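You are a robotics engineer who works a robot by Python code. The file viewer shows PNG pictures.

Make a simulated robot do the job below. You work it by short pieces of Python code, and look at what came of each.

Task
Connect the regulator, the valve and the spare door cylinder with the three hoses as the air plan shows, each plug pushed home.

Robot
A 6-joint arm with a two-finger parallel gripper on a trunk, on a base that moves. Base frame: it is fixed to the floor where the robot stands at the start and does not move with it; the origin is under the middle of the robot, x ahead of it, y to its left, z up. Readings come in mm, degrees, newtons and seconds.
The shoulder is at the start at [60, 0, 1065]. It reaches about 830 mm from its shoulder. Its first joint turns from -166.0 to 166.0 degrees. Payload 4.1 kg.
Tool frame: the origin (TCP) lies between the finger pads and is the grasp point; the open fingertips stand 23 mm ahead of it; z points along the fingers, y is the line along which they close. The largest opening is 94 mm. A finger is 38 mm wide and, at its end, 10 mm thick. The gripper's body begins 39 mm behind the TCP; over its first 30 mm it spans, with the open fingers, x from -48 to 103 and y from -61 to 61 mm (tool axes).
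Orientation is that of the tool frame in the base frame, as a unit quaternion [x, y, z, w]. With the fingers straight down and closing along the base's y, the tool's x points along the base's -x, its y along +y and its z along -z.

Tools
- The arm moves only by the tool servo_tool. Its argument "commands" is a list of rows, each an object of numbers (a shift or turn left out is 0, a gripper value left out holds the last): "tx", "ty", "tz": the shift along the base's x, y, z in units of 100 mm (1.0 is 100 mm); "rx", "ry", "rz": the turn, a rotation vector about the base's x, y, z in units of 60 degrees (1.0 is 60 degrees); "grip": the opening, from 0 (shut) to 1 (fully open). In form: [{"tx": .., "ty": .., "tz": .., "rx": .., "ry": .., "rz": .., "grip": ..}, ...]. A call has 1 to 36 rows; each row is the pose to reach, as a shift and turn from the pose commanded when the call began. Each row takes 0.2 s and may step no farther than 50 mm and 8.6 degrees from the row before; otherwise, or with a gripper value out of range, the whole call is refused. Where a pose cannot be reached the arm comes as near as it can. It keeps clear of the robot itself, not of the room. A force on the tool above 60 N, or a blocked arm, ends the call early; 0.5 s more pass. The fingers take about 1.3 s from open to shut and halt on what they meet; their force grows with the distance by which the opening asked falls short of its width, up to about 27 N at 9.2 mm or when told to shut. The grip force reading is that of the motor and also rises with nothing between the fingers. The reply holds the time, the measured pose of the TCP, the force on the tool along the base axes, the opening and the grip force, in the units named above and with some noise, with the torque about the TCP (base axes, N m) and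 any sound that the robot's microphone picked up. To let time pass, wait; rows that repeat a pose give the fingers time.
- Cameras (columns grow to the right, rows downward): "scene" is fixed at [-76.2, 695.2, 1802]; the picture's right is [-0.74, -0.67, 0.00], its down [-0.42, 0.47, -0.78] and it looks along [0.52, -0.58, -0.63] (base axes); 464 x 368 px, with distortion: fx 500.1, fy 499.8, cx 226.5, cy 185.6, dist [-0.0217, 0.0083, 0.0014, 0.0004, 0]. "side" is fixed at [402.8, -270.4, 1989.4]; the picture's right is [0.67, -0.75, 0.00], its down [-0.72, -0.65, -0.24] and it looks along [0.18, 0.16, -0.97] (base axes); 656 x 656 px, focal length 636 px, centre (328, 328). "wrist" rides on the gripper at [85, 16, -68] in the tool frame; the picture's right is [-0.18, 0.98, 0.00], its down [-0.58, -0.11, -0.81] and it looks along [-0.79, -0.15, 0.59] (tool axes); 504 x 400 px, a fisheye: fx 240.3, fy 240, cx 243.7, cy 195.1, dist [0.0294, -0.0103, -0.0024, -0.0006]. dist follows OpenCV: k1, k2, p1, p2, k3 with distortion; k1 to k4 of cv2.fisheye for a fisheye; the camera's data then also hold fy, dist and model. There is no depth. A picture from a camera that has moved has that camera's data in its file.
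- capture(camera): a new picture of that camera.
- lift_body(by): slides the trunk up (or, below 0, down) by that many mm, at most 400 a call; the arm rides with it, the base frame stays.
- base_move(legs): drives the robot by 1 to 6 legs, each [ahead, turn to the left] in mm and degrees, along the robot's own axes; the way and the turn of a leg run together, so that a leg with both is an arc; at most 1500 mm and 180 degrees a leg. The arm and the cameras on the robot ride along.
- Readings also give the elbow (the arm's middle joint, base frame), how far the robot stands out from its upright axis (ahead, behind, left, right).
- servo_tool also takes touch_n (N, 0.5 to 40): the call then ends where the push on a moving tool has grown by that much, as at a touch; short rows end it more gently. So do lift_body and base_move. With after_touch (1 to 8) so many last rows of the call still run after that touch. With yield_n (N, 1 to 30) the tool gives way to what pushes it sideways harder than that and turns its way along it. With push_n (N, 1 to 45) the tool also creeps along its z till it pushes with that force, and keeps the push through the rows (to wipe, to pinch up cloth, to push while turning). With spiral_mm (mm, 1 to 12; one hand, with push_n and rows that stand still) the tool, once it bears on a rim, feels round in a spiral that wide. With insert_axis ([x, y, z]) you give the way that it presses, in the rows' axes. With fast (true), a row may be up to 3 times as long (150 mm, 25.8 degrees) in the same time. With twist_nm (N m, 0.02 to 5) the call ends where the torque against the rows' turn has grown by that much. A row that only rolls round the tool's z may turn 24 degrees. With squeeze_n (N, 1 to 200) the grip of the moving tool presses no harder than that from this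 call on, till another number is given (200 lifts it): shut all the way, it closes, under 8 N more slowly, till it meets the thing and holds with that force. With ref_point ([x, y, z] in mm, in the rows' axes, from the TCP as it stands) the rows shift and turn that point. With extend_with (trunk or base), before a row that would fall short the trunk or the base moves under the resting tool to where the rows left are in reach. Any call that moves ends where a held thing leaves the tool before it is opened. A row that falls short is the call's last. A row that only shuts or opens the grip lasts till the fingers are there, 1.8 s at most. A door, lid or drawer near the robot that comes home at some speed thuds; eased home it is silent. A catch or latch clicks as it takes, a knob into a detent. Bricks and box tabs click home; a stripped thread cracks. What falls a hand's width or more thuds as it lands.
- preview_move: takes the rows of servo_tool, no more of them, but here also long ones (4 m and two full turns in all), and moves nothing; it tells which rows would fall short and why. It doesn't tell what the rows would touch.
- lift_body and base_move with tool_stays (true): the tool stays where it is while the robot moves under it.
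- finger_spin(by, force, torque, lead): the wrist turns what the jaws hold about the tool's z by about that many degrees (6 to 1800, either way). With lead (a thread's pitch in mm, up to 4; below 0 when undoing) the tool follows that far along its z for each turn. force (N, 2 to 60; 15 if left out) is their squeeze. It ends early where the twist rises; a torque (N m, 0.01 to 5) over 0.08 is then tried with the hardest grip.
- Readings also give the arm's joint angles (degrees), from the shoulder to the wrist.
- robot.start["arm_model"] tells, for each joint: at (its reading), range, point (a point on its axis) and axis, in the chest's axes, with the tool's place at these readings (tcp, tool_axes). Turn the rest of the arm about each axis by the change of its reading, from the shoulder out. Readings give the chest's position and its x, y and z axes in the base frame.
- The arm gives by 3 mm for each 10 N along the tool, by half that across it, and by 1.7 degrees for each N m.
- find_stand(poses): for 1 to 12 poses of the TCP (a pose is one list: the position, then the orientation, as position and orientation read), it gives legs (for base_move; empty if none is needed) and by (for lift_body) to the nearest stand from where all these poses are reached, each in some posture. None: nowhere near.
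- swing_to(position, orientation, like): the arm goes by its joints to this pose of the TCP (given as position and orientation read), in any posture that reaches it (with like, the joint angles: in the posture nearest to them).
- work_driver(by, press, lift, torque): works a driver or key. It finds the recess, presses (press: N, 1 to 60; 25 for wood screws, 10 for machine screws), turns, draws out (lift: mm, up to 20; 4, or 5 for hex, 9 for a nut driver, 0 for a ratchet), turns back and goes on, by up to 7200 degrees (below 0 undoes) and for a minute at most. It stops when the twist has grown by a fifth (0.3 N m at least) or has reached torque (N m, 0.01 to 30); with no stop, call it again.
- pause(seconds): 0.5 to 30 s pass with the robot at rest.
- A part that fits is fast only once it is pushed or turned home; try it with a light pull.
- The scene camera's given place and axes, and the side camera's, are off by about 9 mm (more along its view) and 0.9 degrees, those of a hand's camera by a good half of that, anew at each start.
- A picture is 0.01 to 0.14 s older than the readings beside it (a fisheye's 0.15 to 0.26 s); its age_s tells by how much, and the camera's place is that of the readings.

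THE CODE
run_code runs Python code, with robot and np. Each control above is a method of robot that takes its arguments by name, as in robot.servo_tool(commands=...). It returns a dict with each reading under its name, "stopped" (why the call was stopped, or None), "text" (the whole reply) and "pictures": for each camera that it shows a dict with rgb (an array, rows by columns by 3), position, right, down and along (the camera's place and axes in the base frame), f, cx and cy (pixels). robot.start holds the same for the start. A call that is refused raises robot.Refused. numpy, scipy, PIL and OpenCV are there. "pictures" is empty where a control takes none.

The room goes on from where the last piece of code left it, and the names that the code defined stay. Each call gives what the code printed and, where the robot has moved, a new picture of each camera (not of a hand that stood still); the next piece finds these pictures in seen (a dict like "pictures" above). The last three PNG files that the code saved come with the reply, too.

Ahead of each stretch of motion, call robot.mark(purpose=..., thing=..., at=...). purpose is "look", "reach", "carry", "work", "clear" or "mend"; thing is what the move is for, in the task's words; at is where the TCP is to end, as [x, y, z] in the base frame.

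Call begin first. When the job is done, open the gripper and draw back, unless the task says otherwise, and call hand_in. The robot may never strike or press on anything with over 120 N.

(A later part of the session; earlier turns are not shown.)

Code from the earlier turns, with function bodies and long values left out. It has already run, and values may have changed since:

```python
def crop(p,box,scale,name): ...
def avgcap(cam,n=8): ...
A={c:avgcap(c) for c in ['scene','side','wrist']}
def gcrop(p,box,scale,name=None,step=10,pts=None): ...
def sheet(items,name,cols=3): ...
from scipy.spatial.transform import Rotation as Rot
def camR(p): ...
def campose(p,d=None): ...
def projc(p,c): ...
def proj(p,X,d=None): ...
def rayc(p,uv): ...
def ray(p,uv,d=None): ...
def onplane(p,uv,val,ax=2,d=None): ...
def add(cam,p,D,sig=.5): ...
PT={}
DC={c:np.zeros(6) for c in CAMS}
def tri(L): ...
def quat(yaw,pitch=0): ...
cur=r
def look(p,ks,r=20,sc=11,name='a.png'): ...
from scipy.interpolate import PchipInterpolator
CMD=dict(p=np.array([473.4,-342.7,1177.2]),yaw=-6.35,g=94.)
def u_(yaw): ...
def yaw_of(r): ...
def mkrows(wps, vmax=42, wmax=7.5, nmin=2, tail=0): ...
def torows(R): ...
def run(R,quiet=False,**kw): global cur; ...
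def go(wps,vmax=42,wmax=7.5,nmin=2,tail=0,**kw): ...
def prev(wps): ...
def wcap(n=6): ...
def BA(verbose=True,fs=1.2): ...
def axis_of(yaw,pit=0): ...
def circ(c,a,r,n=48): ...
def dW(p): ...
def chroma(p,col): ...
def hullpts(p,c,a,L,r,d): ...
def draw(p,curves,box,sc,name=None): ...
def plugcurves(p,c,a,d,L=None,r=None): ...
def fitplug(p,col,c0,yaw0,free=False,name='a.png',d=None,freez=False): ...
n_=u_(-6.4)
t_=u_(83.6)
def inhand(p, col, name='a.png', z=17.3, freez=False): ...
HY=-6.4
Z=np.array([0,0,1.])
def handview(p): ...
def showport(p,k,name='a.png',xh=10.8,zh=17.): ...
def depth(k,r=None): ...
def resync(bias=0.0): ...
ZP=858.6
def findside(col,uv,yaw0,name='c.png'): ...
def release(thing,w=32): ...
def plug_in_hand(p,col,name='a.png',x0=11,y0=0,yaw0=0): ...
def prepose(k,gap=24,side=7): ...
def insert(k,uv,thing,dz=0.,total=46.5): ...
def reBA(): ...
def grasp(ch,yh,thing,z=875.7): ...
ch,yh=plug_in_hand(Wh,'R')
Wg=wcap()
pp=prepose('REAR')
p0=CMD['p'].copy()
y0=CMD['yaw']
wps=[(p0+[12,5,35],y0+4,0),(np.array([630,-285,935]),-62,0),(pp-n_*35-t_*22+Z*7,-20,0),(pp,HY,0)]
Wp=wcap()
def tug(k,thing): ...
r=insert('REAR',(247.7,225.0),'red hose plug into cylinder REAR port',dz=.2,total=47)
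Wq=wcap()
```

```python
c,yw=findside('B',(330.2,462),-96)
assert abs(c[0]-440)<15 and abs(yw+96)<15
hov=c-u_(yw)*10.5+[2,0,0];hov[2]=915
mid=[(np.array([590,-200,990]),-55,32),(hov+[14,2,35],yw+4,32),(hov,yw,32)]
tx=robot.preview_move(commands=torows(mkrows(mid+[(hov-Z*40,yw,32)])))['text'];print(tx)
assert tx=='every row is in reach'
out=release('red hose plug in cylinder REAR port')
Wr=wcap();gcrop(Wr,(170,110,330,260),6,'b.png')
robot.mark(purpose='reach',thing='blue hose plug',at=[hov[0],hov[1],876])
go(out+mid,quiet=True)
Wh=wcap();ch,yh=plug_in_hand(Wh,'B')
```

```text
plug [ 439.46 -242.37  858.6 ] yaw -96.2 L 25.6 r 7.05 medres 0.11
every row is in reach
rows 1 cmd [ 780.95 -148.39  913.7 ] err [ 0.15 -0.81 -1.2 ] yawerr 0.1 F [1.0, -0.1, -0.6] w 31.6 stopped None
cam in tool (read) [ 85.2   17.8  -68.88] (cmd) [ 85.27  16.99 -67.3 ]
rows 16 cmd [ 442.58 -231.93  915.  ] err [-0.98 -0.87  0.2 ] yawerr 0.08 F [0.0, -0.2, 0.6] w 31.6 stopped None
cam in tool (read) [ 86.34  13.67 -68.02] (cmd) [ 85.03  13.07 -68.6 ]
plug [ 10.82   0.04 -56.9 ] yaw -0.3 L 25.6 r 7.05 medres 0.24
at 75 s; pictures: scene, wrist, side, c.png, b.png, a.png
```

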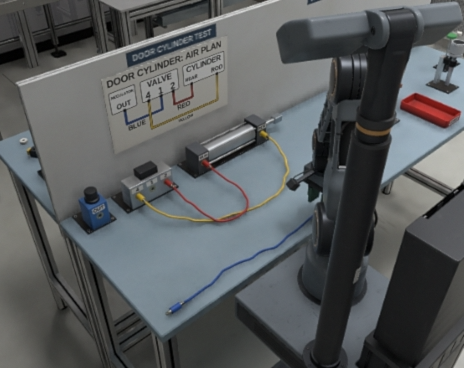

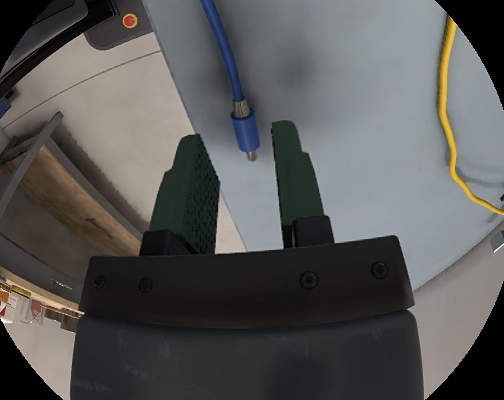

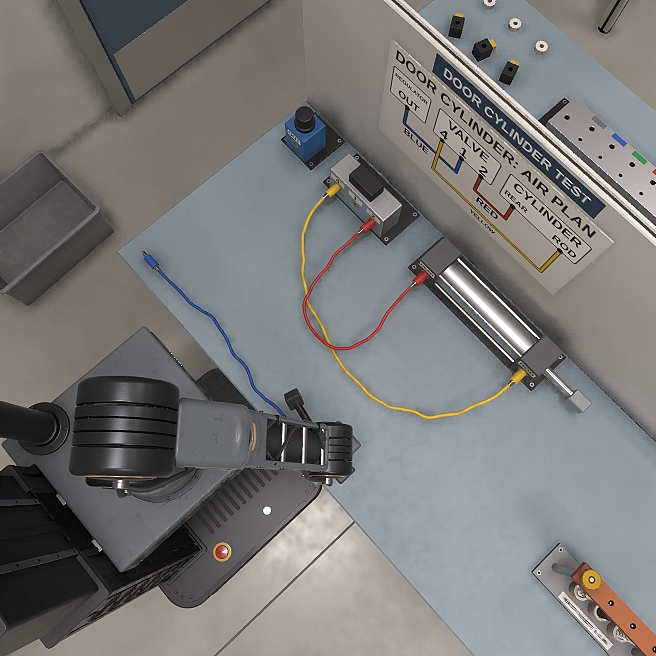

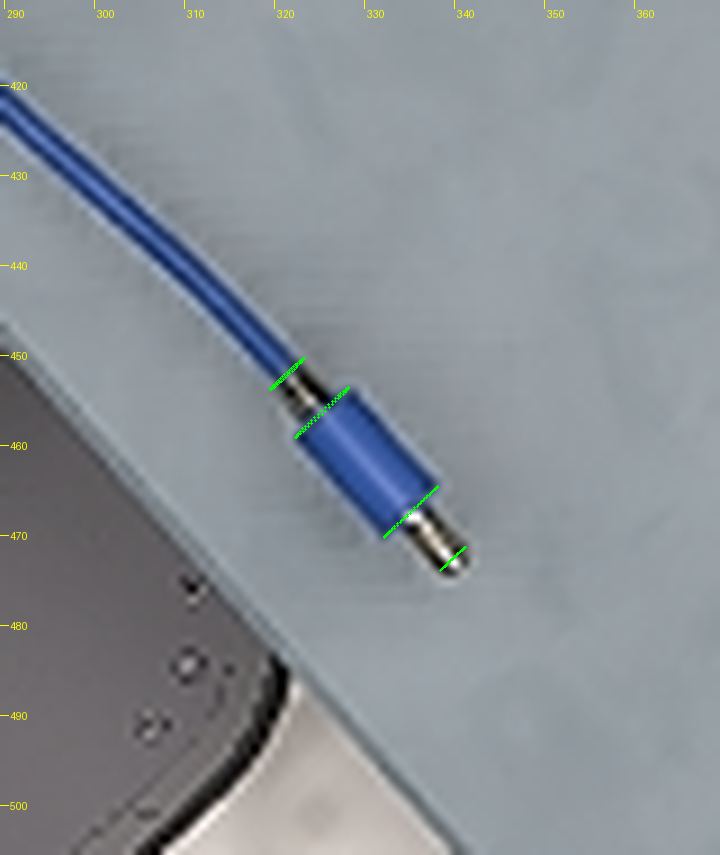

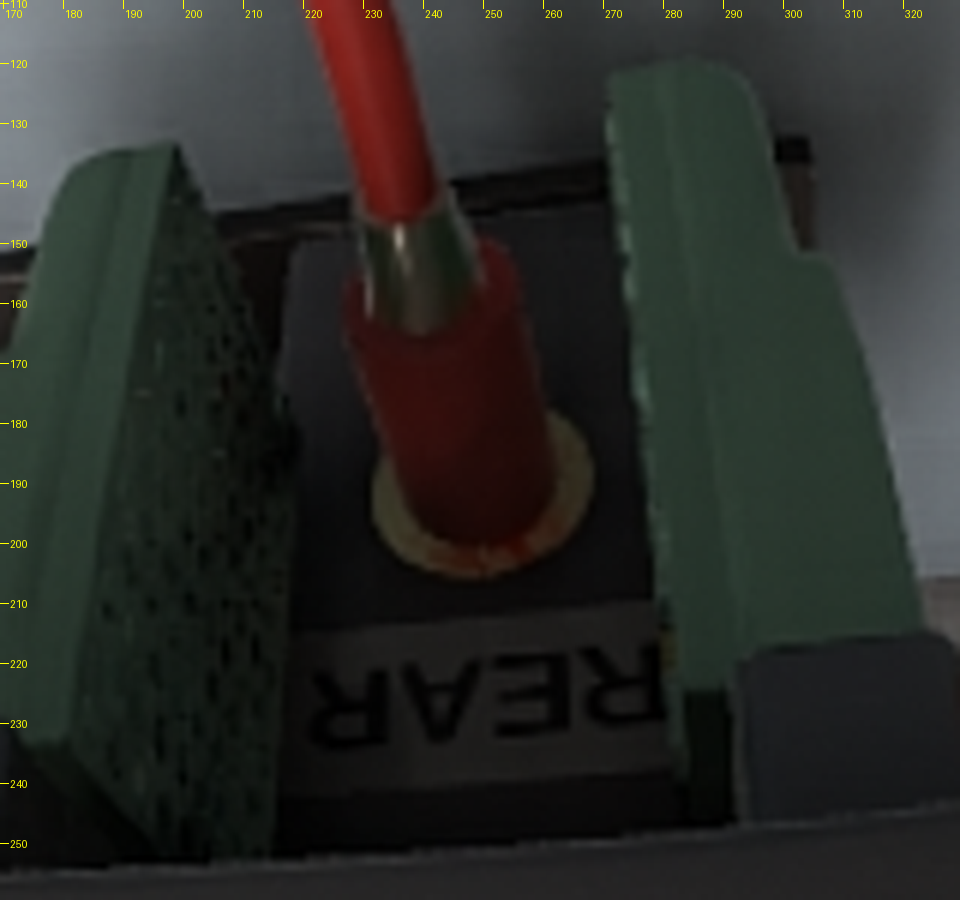

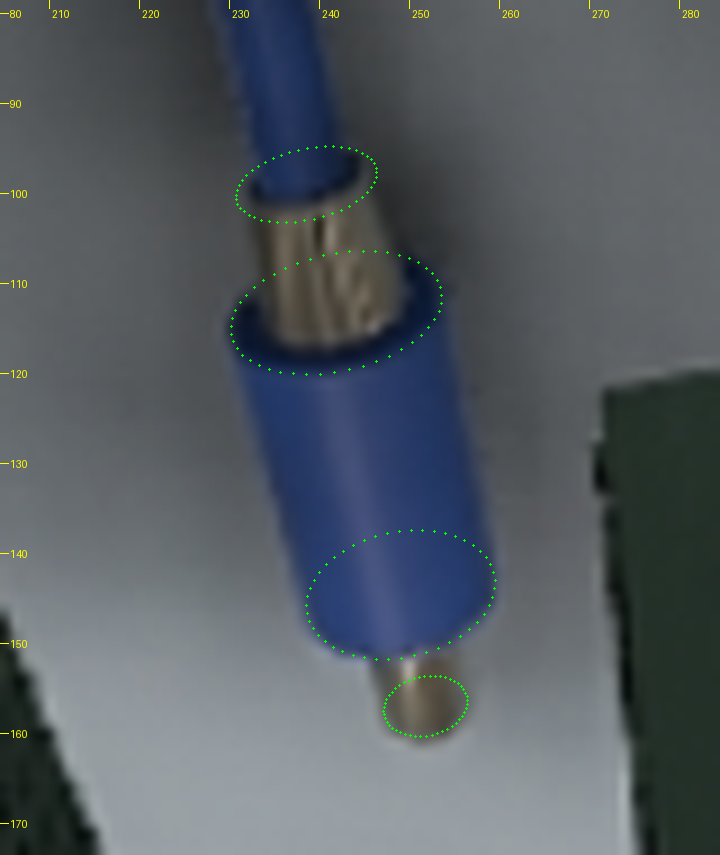

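```python
from scipy.optimize import minimize
import time
def path2(start,wps,n=30):
    Q=np.array([start]+wps,float);t=np.r_[0,np.cumsum(np.maximum(np.linalg.norm(np.diff(Q[:,:2],axis=0),axis=1)/28,abs(np.diff(Q[:,2]))/7)+.5)]
    return PchipInterpolator(t,Q)(np.linspace(0,t[-1],n))
def sim(L,start,wps,Lf,mp,free=130,N=22,th0=None):
    P=path2(start,wps);h=L/N;th=np.full(N,np.radians((th0 if th0 is not None else start[2])+180))
    def pts(q,th): return q[:2]+h*np.cumsum(np.c_[np.cos(th),np.sin(th)],0)
    sN=h*np.arange(1,N+1);w=np.where(sN>free,h,0.02*h);w[np.argmax(sN>free)]+=free/3;w[-2:]+=mp/2
    X=pts(P[0],th);EI=Lf**3;hist=[X]
    for q in P[1:]:
        X0=X;a=np.radians(q[2]+180)
        for it in range(25):
            X=pts(q,th);d=X-X0;nn=np.sqrt((d**2).sum(1)+.02);k=w/nn
            Tm=np.tril(np.ones((N,N)));Jx=-h*Tm*np.sin(th);Jy=h*Tm*np.cos(th)
            D=np.eye(N)-np.eye(N,k=-1);b=D@th;b[0]-=a
            g=EI/h*D.T@b+Jx.T@(k*d[:,0])+Jy.T@(k*d[:,1]);Hh=EI/h*D.T@D+Jx.T@(k[:,None]*Jx)+Jy.T@(k[:,None]*Jy)
            st=np.linalg.solve(Hh+np.eye(N)*EI/h*.02,g);th=th-st*min(1,.15/abs(st).max())
        X=pts(q,th);hist.append(X)
    return np.array(hist)
t0=time.time()
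print('obs yellow mid',onplane(A['side'],(357,357),856,d=DC['side']),'end',onplane(A['side'],(231,183),ZP,d=DC['side']))
print('obs red',[onplane(A['side'],uv,862,d=DC['side'])[:2] for uv in[(323,290),(335,365),(412,482)]])
for Lf in (90,130,170,220):
  for mp in (80,400):
    Y=sim(715,[608,-463,-97.8],[[616,-457,-92],[685,-376,-22],[720,-380,-6.4]],Lf,mp,th0=-98.4)[-1]
    Rr=sim(493,[556,-104,84],[[559,-89,81],[615,-10,52],[717,12,8],[762,3,-6.4]],Lf,mp)[-1]
    print(Lf,mp,'Yend',Y[-1].round(),'Ymid x',np.interp(-153,Y[5:,1],Y[5:,0]).round(),'Rend',Rr[-1].round(),'Rmid x',np.interp([-27,-133],Rr[:2:-1,1],Rr[:2:-1,0]).round())
print(time.time()-t0)
```

```text
obs yellow mid [ 612.46 -155.07  856.  ] end [711.5  255.84 858.6 ]
obs red [array([665.82, -24.93]), array([ 573.83, -135.48]), array([ 507.39, -371.1 ])]
90 80 Yend [713. 247.] Ymid x 647.0 Rend [ 526. -409.] Rmid x [688. 622.]
90 400 Yend [713. 246.] Ymid x 647.0 Rend [ 529. -419.] Rmid x [694. 641.]
130 80 Yend [717. 274.] Ymid x 622.0 Rend [ 523. -399.] Rmid x [683. 610.]
130 400 Yend [714. 256.] Ymid x 611.0 Rend [ 528. -411.] Rmid x [687. 628.]
170 80 Yend [719. 287.] Ymid x 626.0 Rend [ 514. -387.] Rmid x [679. 595.]
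170 400 Yend [715. 273.] Ymid x 611.0 Rend [ 526. -401.] Rmid x [683. 614.]
220 80 Yend [727. 279.] Ymid x 616.0 Rend [ 487. -367.] Rmid x [668. 574.]
220 400 Yend [722. 281.] Ymid x 615.0 Rend [ 517. -389.] Rmid x [679. 597.]
1.1426143646240234
at 75 s; pictures: none, as the robot has not moved
```

```python
e0=onplane(A['side'],(118,251),851.6,d=DC['side']);print(e0@n_,e0@t_)
endV=[[730,50,-14],[767,50,-6.4],[803,39,-6.4]]
C={'direct':([442,-232,-96],[[452,-225,-93],[590,-130,-65],[690,10,-28]]+endV),
   'arc':([442,-232,-96],[[456,-232,-93],[610,-205,-70],[715,-90,-48],[735,15,-24],[750,48,-10],[767,50,-6.4],[803,39,-6.4]]),
   'arc2':([442,-232,-96],[[456,-238,-93],[600,-255,-72],[715,-130,-52],[735,10,-26],[750,48,-10],[767,50,-6.4],[803,39,-6.4]]),
   'BLfirst':([494,247,83],[[505,250,80],[640,255,35],[750,225,0],[785,219,-6.4],[821,208,-6.4]])}
for k,(st,w) in C.items():
  for Lf,mp in ((130,400),(130,80),(170,80),(170,400),(220,80)):
    Hs=sim(493,st,w,Lf,mp);E=Hs[:,-1];d=Hs[-1,-1]-Hs[-1,-2]
    print(k,Lf,mp,'end',E[-1].round(),'yaw',round(np.degrees(np.arctan2(d[1],d[0]))),'front margin',round((E@n_[:2]).min()-e0@n_),'left margin',round(e0@t_-(E@t_[:2]).max()))
```

```text
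428.4256564765258 372.84943564649706
direct 130 400 end [496. 284.] yaw 73 front margin 32 left margin 35
direct 130 80 end [472. 310.] yaw 92 front margin 7 left margin 12
direct 170 80 end [419. 329.] yaw 128 front margin -54 left margin -36
direct 170 400 end [491. 301.] yaw 84 front margin 26 left margin 19
direct 220 80 end [406. 318.] yaw 135 front margin -83 left margin -58
arc 130 400 end [494. 259.] yaw 76 front margin 33 left margin 60
arc 130 80 end [477. 261.] yaw 85 front margin 17 left margin 60
arc 170 80 end [394. 291.] yaw 131 front margin -71 left margin 16
arc 170 400 end [489. 264.] yaw 80 front margin 28 left margin 56
arc 220 80 end [379. 280.] yaw 142 front margin -107 left margin 8
arc2 130 400 end [491. 220.] yaw 73 front margin 33 left margin 61
arc2 130 80 end [458. 224.] yaw 90 front margin 1 left margin 61
arc2 170 80 end [372. 262.] yaw 139 front margin -94 left margin 43
arc2 170 400 end [481. 233.] yaw 80 front margin 24 left margin 61
arc2 220 80 end [362. 251.] yaw 148 front margin -130 left margin 42
BLfirst 130 400 end [ 467. -118.] yaw -125 front margin 30 left margin 438
BLfirst 130 80 end [456. -97.] yaw -123 front margin 27 left margin 418
BLfirst 170 80 end [449. -85.] yaw -125 front margin 21 left margin 408
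BLfirst 170 400 end [ 466. -111.] yaw -124 front margin 29 left margin 431
BLfirst 220 80 end [429. -61.] yaw -130 front margin 4 left margin 385
at 75 s; pictures: none, as the robot has not moved
```

```python
st=[442,-232,-96];w=[[456,-235,-93],[605,-228,-72],[715,-110,-50],[735,10,-26],[750,47,-10],[767,50,-6.4],[803,39,-6.4]]
P=path2(st,w)
M_=[(sim(493,st,w,Lf,mp)[:,-1]@n_[:2]-e0@n_).round() for Lf,mp in ((130,400),(130,80),(170,80),(220,80))]
print(np.c_[P.round(),np.array(M_).T][10:])
grasp(ch,yh,'blue hose plug',z=875.7)
Wg=wcap();showport(Wg,'V1',xh=10,zh=17.6)
```

```text
[[ 634. -217.  -67.   32.   30.   26.   21.]
 [ 651. -204.  -65.   32.   30.   26.   15.]
 [ 668. -188.  -62.   32.   30.   24.    5.]
 [ 683. -169.  -59.   32.   30.   21.   -6.]
 [ 697. -149.  -56.   32.   30.   16.  -18.]
 [ 707. -129.  -53.   32.   30.    9.  -30.]
 [ 715. -111.  -50.   32.   30.   -0.  -41.]
 [ 720.  -91.  -47.   32.   30.  -12.  -53.]
 [ 723.  -70.  -43.   32.   30.  -25.  -67.]
 [ 726.  -47.  -39.   33.   31.  -38.  -81.]
 [ 729.  -25.  -35.   33.   31.  -49.  -93.]
 [ 732.   -6.  -30.   33.   31.  -56. -103.]
 [ 735.   10.  -26.   33.   31.  -58. -109.]
 [ 739.   24.  -21.   33.   31.  -59. -113.]
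 [ 743.   37.  -16.   33.   31.  -60. -114.]
 [ 748.   45.  -11.   33.   31.  -61. -114.]
 [ 757.   49.   -8.   33.   31.  -67. -114.]
 [ 771.   50.   -6.   33.   29.  -76. -110.]
 [ 786.   46.   -6.   33.   20.  -79. -101.]
 [ 803.   39.   -6.   33.   10.  -76.  -88.]]
rows 6 cmd [ 442.82 -232.48  875.7 ] err [0.08 1.28 0.6 ] yawerr -0.17 F [-0.2, 0.7, 0.0] w 13.4 stopped None
cam in tool (read) [ 85.09  13.92 -67.43] (cmd) [ 86.62  13.99 -67.7 ]
pred [447.53  51.08]
at 78 s; pictures: scene, wrist, side, a.png
```

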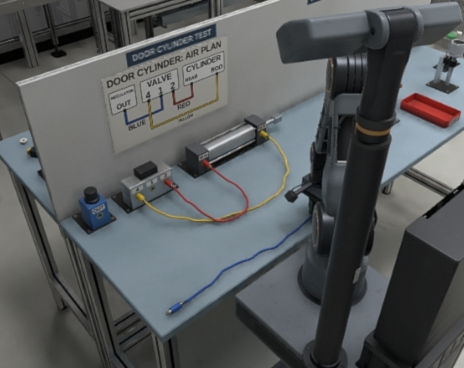

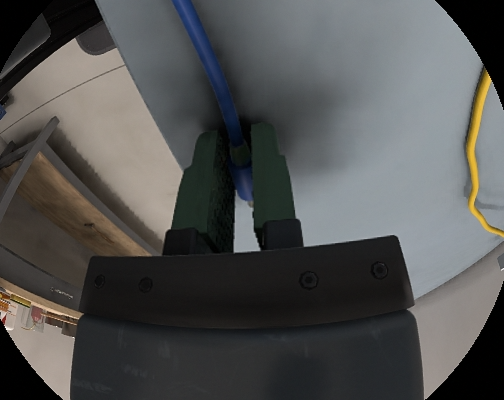

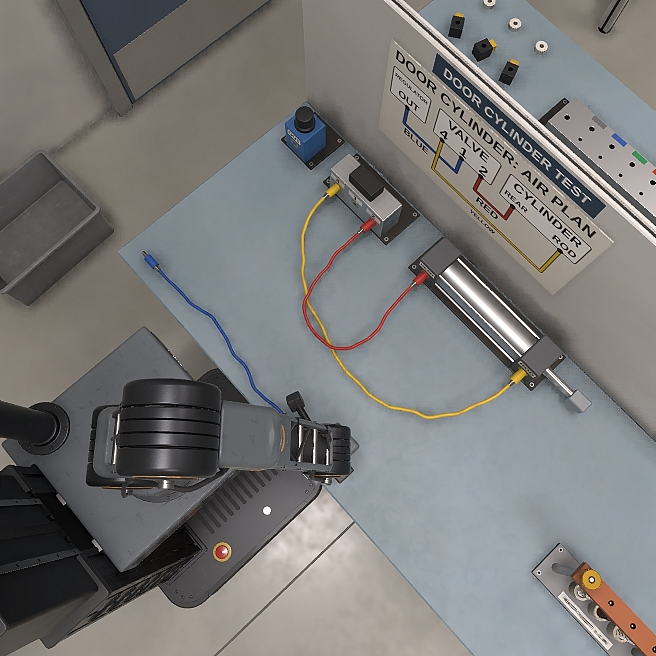

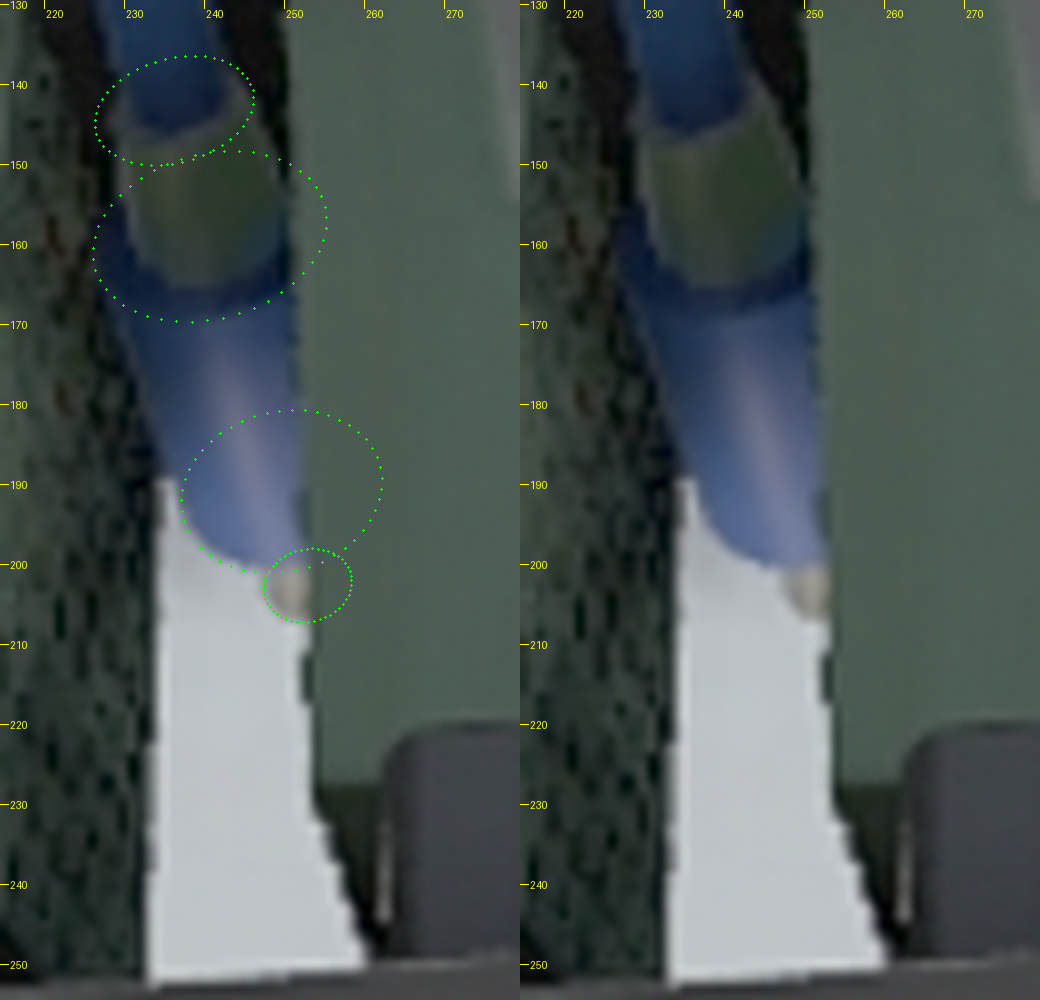

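```python
ZI=913.3
pp=prepose('V1');p0=CMD['p'].copy();y0=CMD['yaw']
wps=[(p0+[12,-2,38],y0+2,0),(np.array([605,-222,975]),-74,0),(np.array([715,-100,970]),-50,0)]
prev(wps)
robot.mark(purpose='carry',thing='blue hose plug to valve port 1',at=pp.tolist())
go(wps,vmax=26,wmax=6,quiet=True)
gcrop(avgcap('scene',4),(70,120,330,350),4.5,'a.png',step=20)
```

```text
every row is in reach
rows 16 cmd [ 715. -100.  970.] err [-1.6  0.2 -0.3] yawerr -0.16 F [-0.1, -0.4, -0.1] w 13.4 stopped None
at 81 s; pictures: scene, wrist, side, a.png
```

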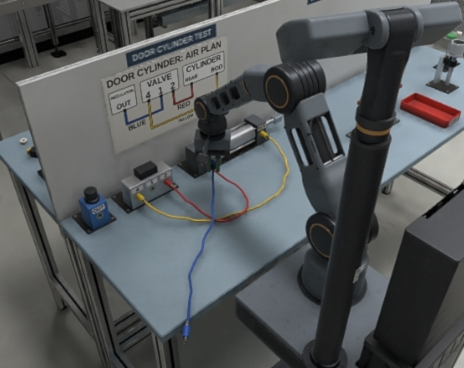

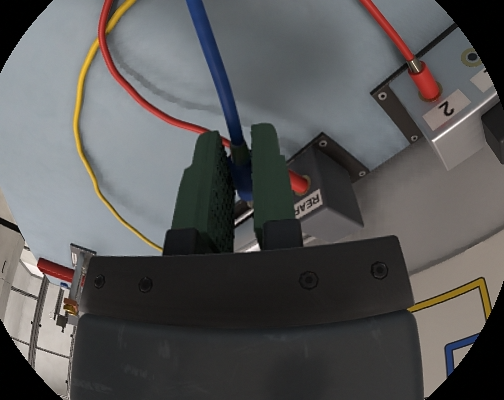

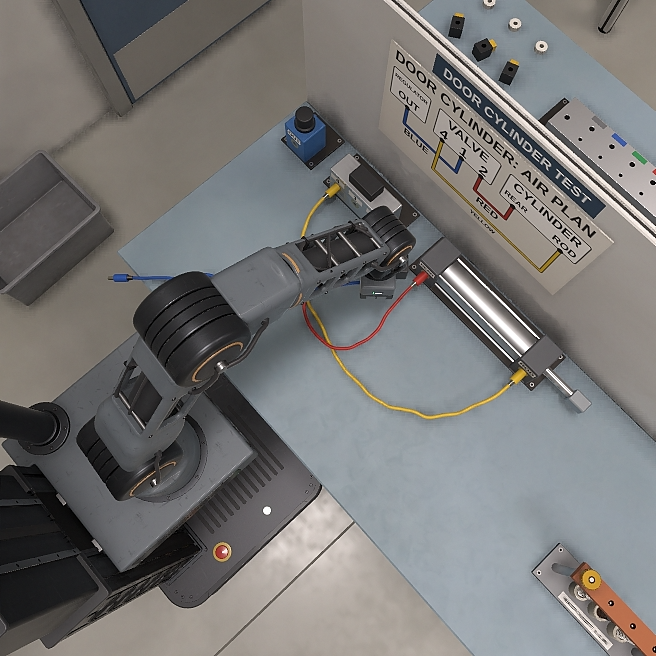

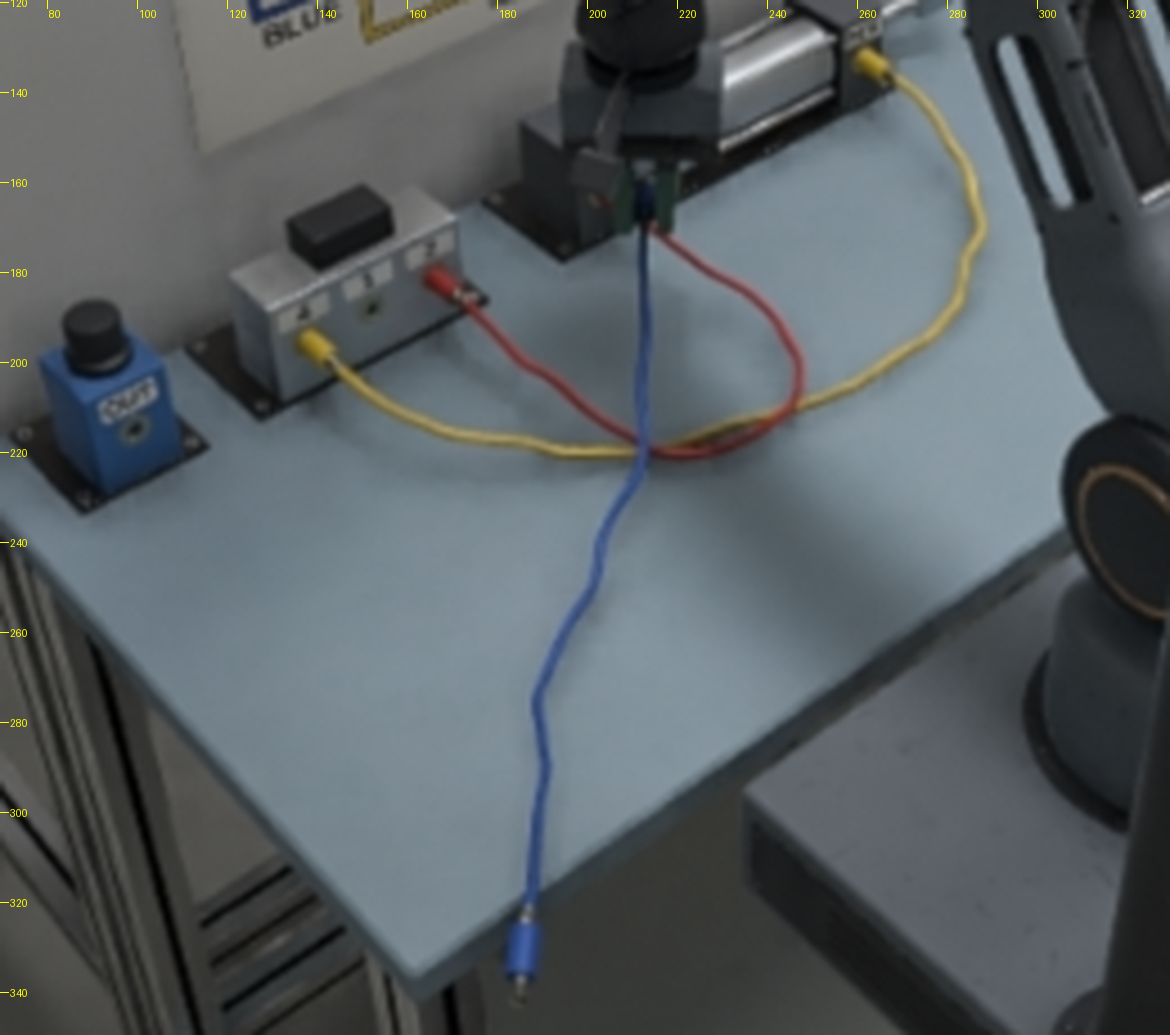

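```python
S1=avgcap('side',8);S2=avgcap('scene',8)
b=tri([ray(S1,(120.5,277.5),DC['side']),ray(S2,(185.7,330.5),DC['scene'])]);print(b,b@n_,b@t_)
pc=tri([ray(S1,(146,327),DC['side']),ray(S2,(235,296),DC['scene'])]);print('platform corner',pc,pc@n_,pc@t_)
sheet([(S1,122,278,22,12),(S2,186,328,22,12)],'a.png',cols=2)
pp=prepose('V1',gap=14,side=6);fin=PT['V1']-n_*22.5
for nm,w in dict(a=[[745,-20,-38],[765,35,-20]],b=[[745,-20,-45],[768,40,-35]],c=[[750,-30,-25],[770,30,-10]]).items():
  for Lf,mp in ((170,80),(200,80),(240,80)):
    Hs=sim(488,[715,-100,-50],w+[[*pp[:2],HY],[*fin[:2],HY]],Lf,mp,th0=-52,free=200);E=Hs[-1,-1];d=E-Hs[-1,-2]
    print(nm,Lf,E.round(),'n,t',round(E@n_[:2]),round(E@t_[:2]),'yaw',round(np.degrees(np.arctan2(d[1],d[0]))))
```

```text
[434.14 280.62 852.98] 400.1567835578641 327.2656638850949
platform corner [397.56 159.8  892.11] 377.27442504975244 203.11971784263795
a 170 [393. 290.] n,t 358 332 yaw 137
a 200 [388. 285.] n,t 354 326 yaw 140
a 240 [383. 278.] n,t 350 319 yaw 142
b 170 [391. 289.] n,t 356 331 yaw 139
b 200 [387. 285.] n,t 353 326 yaw 142
b 240 [385. 282.] n,t 351 323 yaw 142
c 170 [399. 292.] n,t 364 335 yaw 132
c 200 [391. 286.] n,t 357 328 yaw 137
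c 240 [380. 272.] n,t 348 313 yaw 142
at 81 s; pictures: a.png
```

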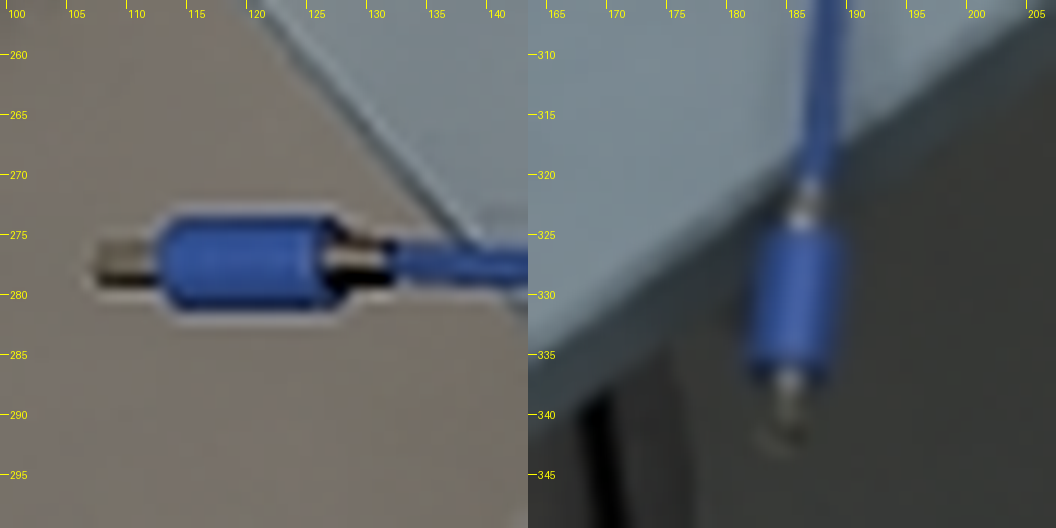

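```python
wps=[(np.array([748,-25,955]),-34,0),(np.array([769,37,936]),-15,0),(pp,HY,0)]
prev(wps)
robot.mark(purpose='carry',thing='blue hose plug to valve port 1',at=pp.tolist())
go(wps,vmax=18,wmax=5,quiet=True)
Wp=wcap();showport(Wp,'V1',xh=10,zh=17.6)
gcrop(avgcap('scene',4),(70,138,330,368),4.5,'b.png',step=20)
```

```text
every row is in reach
rows 12 cmd [776.83  48.12 913.3 ] err [-1.13 -1.22 -0.4 ] yawerr 0.21 F [-0.5, 0.3, 0.1] w 13.4 stopped None
cam in tool (read) [ 86.7   16.4  -69.49] (cmd) [ 87.6   14.61 -69.3 ]
pred [249.2 216.8]
at 85 s; pictures: scene, wrist, side, a.png, b.png
```

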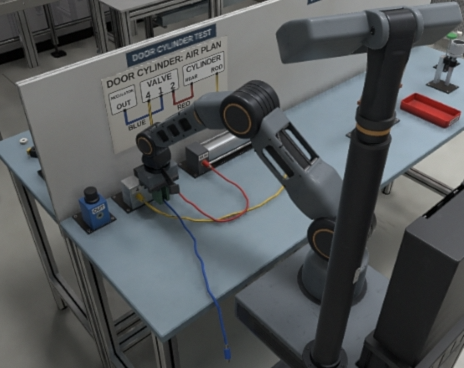

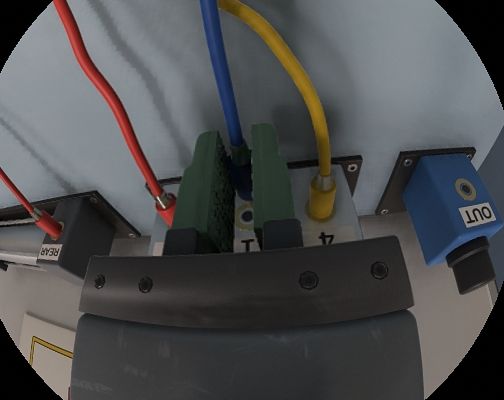

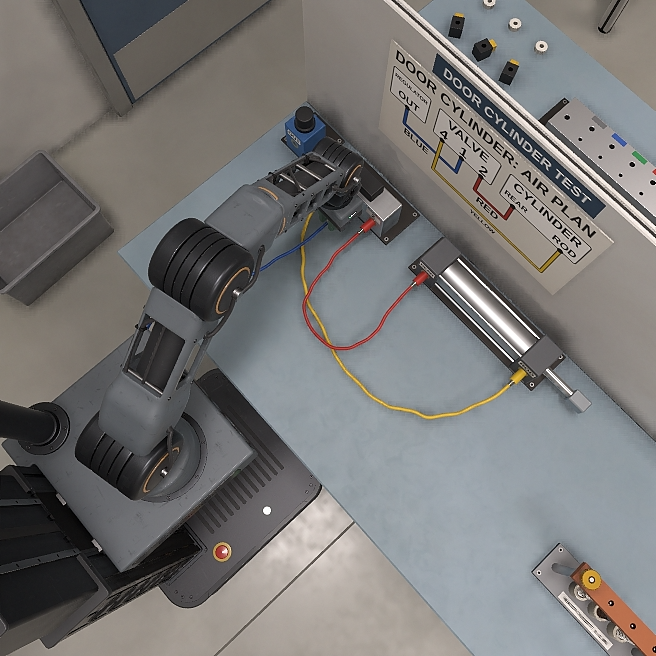

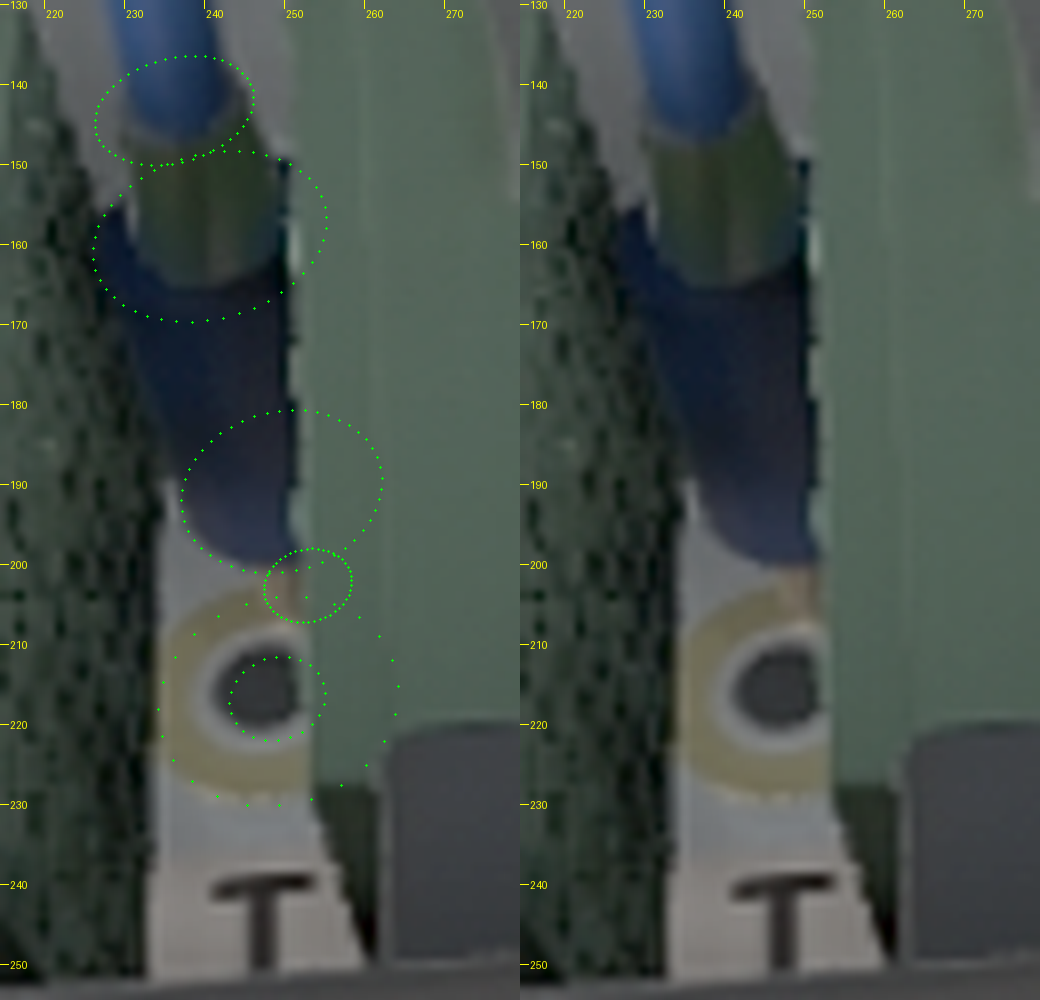

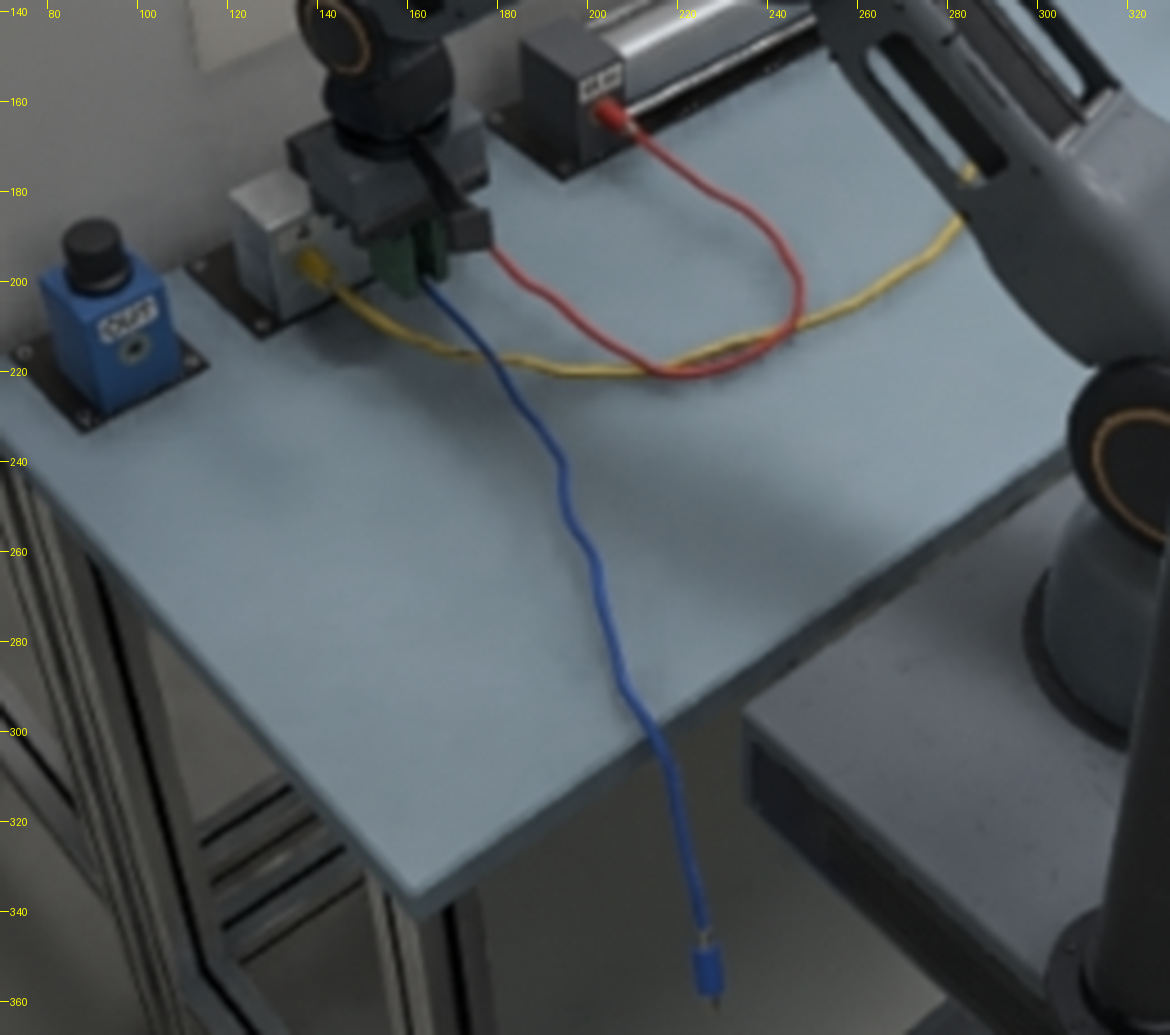

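```python
ph=onplane(handview(Wp),(247.0,215.7),51,0,DC['wrist']);b=ph[1]+.1;print(ph)
dz=float(np.clip(ph[2]+17.8,-1,1))*.7
p0=CMD['p'].copy();total=37.
seq=[(2,.3),(4.5,.65),(7.5,.9),(10.5,1),(13.5,1)]+[(a,1) for a in np.linspace(16,total,14)]+[(total,1)]
robot.mark(purpose='work',thing='blue hose plug into valve port 1',at=(p0+n_*27+t_*b).tolist())
r=run([[*(p0+n_*a+t_*b*f+Z*dz*f),HY,0] for a,f in seq],touch_n=28,quiet=True);depth('V1');print([l for l in r['text'].split('\n') if 'heard' in l])
if 'snap' in r['text'] and not r['stopped']: tug('V1','blue plug in valve port 1')
Wq=wcap();showport(Wq,'V1',xh=10,zh=17.6)
S2=avgcap('scene',8);gcrop(S2,(180,268,280,368),10,'b.png',step=10)
```

```text
[ 51.    -6.49 -18.92]
rows 20 cmd [812.88  37.64 912.6 ] err [-9.28  1.56  2.  ] yawerr 0.09 F [-22.5, 1.0, 5.5] w 13.3 stopped None
tip depth 13.6 side 0.1 up 18.4 | Fn -22.5 Ft -1.5 Fz 5.5 M [-0.05, 0.16, -0.1]
['heard: snap']
rows 6 cmd [801.93  38.87 912.6 ] err [ 1.17 -0.67  1.4 ] yawerr -0.02 F [5.2, -3.0, -0.5] w 13.3 stopped None
tip depth 13.2 side -0.9 up 17.8 | Fn 5.5 Ft -2.4 Fz -0.5 M [0.0, -0.08, -0.07]
[]
cam in tool (read) [ 86.5   16.02 -67.47] (cmd) [ 85.39  15.51 -68.7 ]
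pred [250.73 191.02]
at 90 s; pictures: scene, wrist, side, a.png, b.png
```

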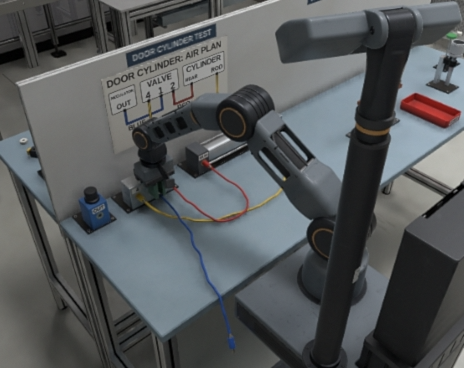

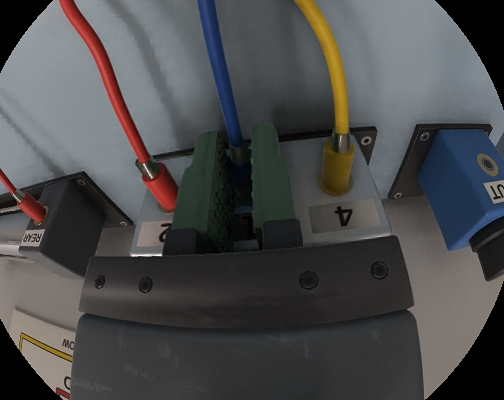

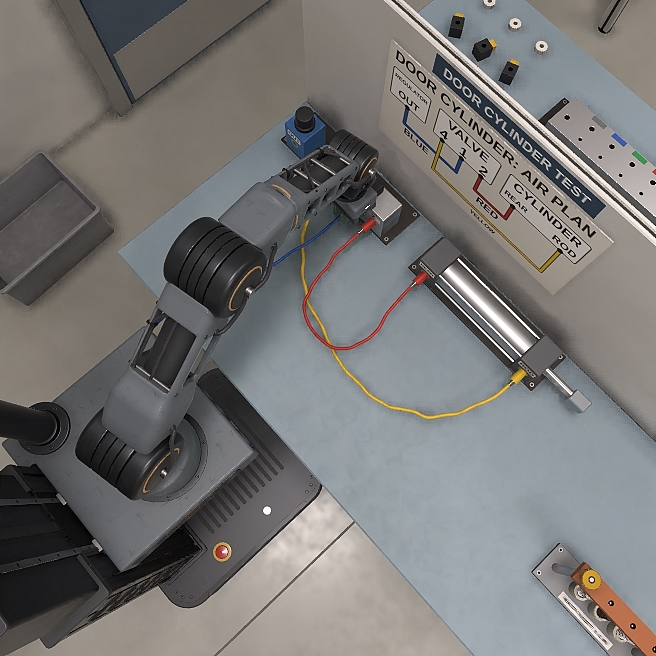

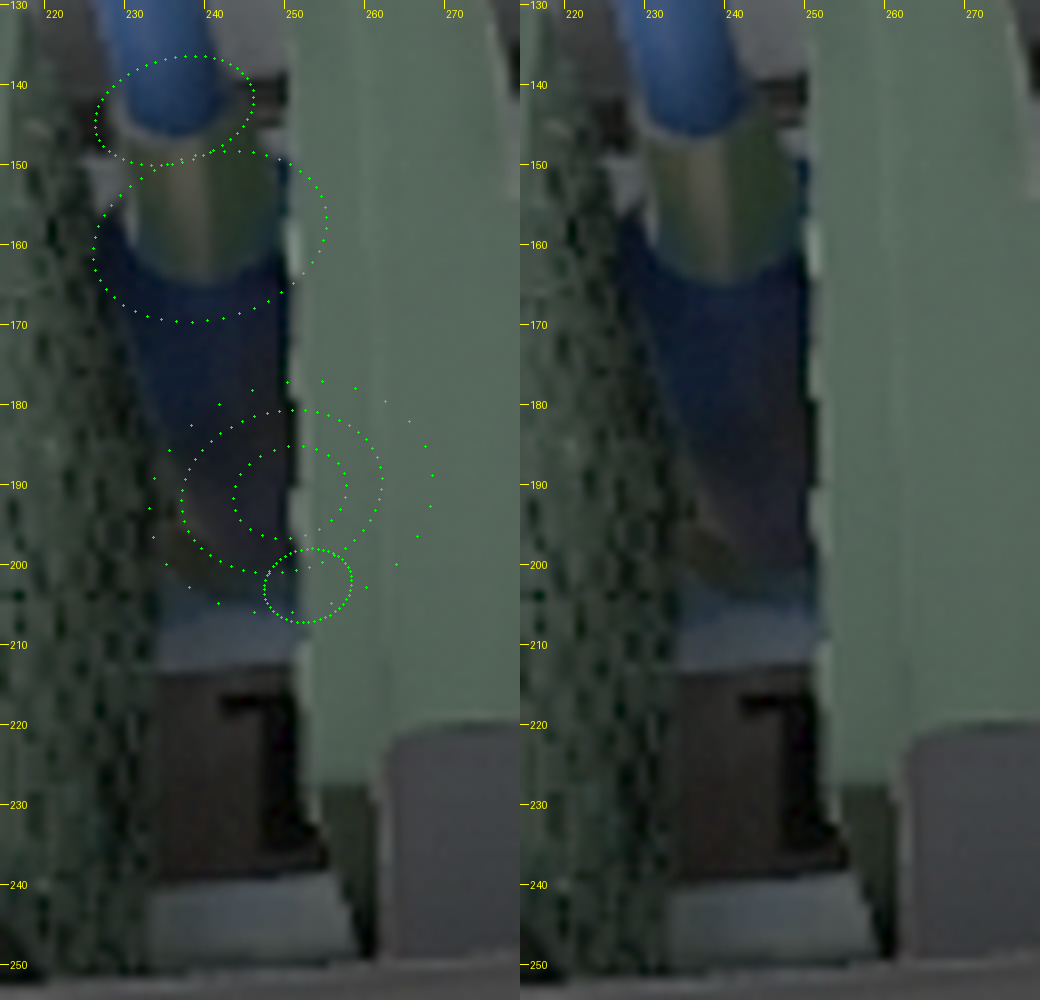

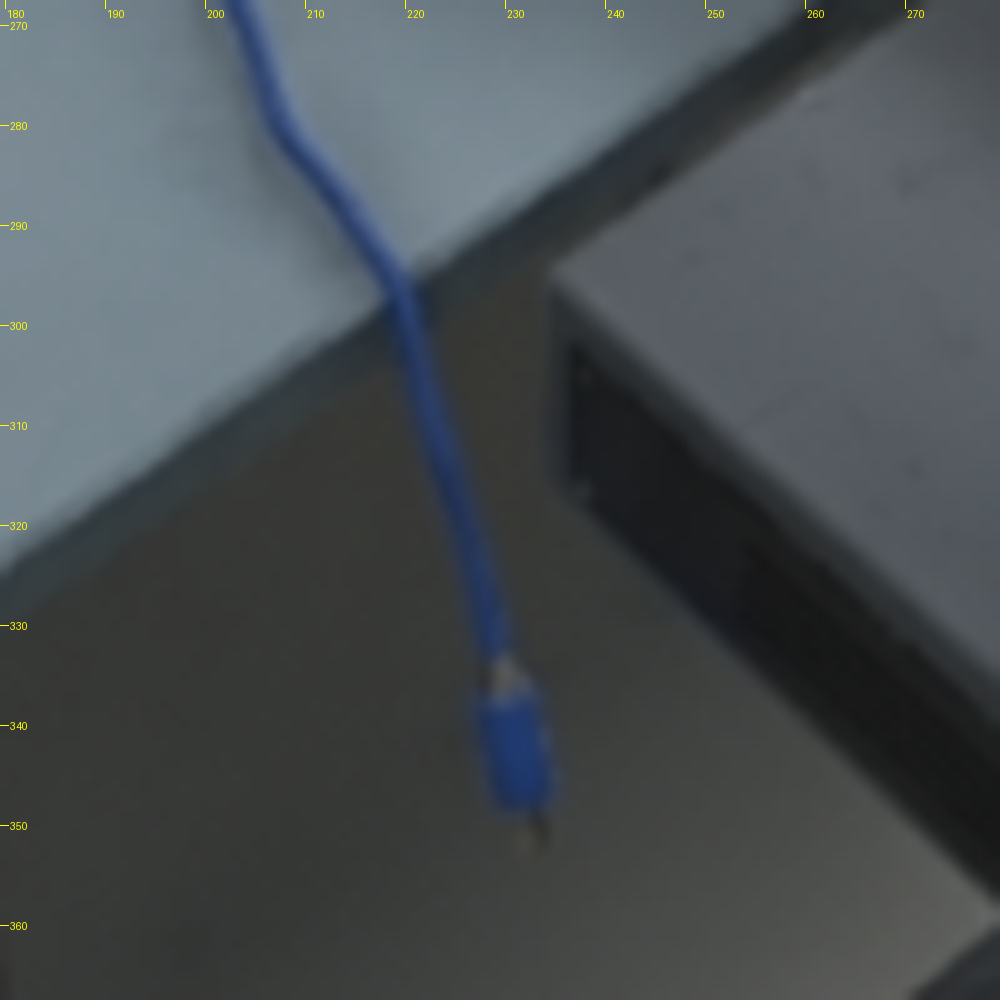

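```python
ec=onplane(S2,(219.5,295.5),854.6,d=DC['scene']);v1c=PT['V1']-n_*13
print('edge contact',ec,ec@n_,ec@t_,'len',np.linalg.norm(ec-v1c))
for z in (850,835,820,810,800,790):
    b=onplane(S2,(231.1,342.7),z,d=DC['scene']);d=b-ec
    print(z,b,'n,t',round(b@n_),round(b@t_),'len',round(np.linalg.norm(d)),'yaw',round(np.degrees(np.arctan2(d[1],d[0]))),'droop',round(np.degrees(np.arcsin(-d[2]/np.linalg.norm(d)))))
def Rtool(yaw,droop=0): return Rot.from_quat(quat(yaw,-droop))
b=onplane(S2,(231.1,342.7),812,d=DC['scene'])
for yw,dr in ((160,30),(160,15)):
    Rt=Rtool(yw,dr);g=b-Rt.apply([-10.3,0,10]);print(g,'wrist',g-Rt.apply([0,0,177]),np.linalg.norm(g-Rt.apply([0,0,177])-[260.5,-17,1065.5]))
    ps=[[*g,*Rt.as_quat()],[*(g-Rt.apply([0,0,60])),*Rt.as_quat()]]
    print(robot.find_stand(poses=[[float(a) for a in p] for p in ps])['text'])
    ps.append([*(PT['OUT']-n_*12+Z*17),*quat(HY)])
    print(robot.find_stand(poses=[[float(a) for a in p] for p in ps])['text'])
print(cur['text'])
```

```text
edge contact [445.18 161.17 854.6 ] 424.43792718866996 209.7900544273471 len 389.64991947120745
850 [341.63 234.6  850.  ] n,t 313 271 len 127 yaw 145 droop 2
835 [348.25 227.31 835.  ] n,t 321 265 len 119 yaw 146 droop 9
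820 [354.87 220.03 820.  ] n,t 328 258 len 113 yaw 147 droop 18
810 [359.28 215.17 810.  ] n,t 333 254 len 111 yaw 148 droop 24
800 [363.69 210.31 800.  ] n,t 338 250 len 110 yaw 149 droop 30
790 [368.1  205.45 790.  ] n,t 343 245 len 110 yaw 150 droop 36
[362.08 214.8  825.81] wrist [278.92 245.07 979.1 ] 276.5566957531248
legs: []
by: -100.0
legs: [[0.0, -18.4], [237.2, 0.0], [0.0, 48.4]]
by: -200.0
[365.31 213.62 824.33] wrist [322.27 229.29 995.29] 263.44310349765925
legs: []
by: -100.0
legs: [[0.0, -18.4], [237.2, 0.0], [0.0, 48.4]]
by: -200.0
time: 90.2
position: [803.1, 38.2, 914.0]
orientation: [0.056, 0.998, 0.0, 0.001]
contact_force: [5.2, -3.0, -0.5]
moment: [0.0, -0.08, -0.07]
width: 13.3
grip_force: 26.8
joint angles: [-12.3, 45.9, 0.0, 79.5, 0.1, 54.4, 12.3]
elbow: [509.8, 6.9, 1255.0]
joints allow a turn about the tool's z of: [160.0, -180.0]
trunk travel left (down, up): [-495.0, 95.0]
robot x, y, heading: [197.8, -9.5, -6.7]
stands out: [642.0, 255.0, 268.0, 268.0]
chest position: [202.0, -10.9, 1064.7]
chest axes: [[0.9938, -0.1109, -0.0006], [0.1109, 0.9938, 0.0], [0.0006, -0.0001, 1.0]]
at 90 s; pictures: scene, wrist, side
```

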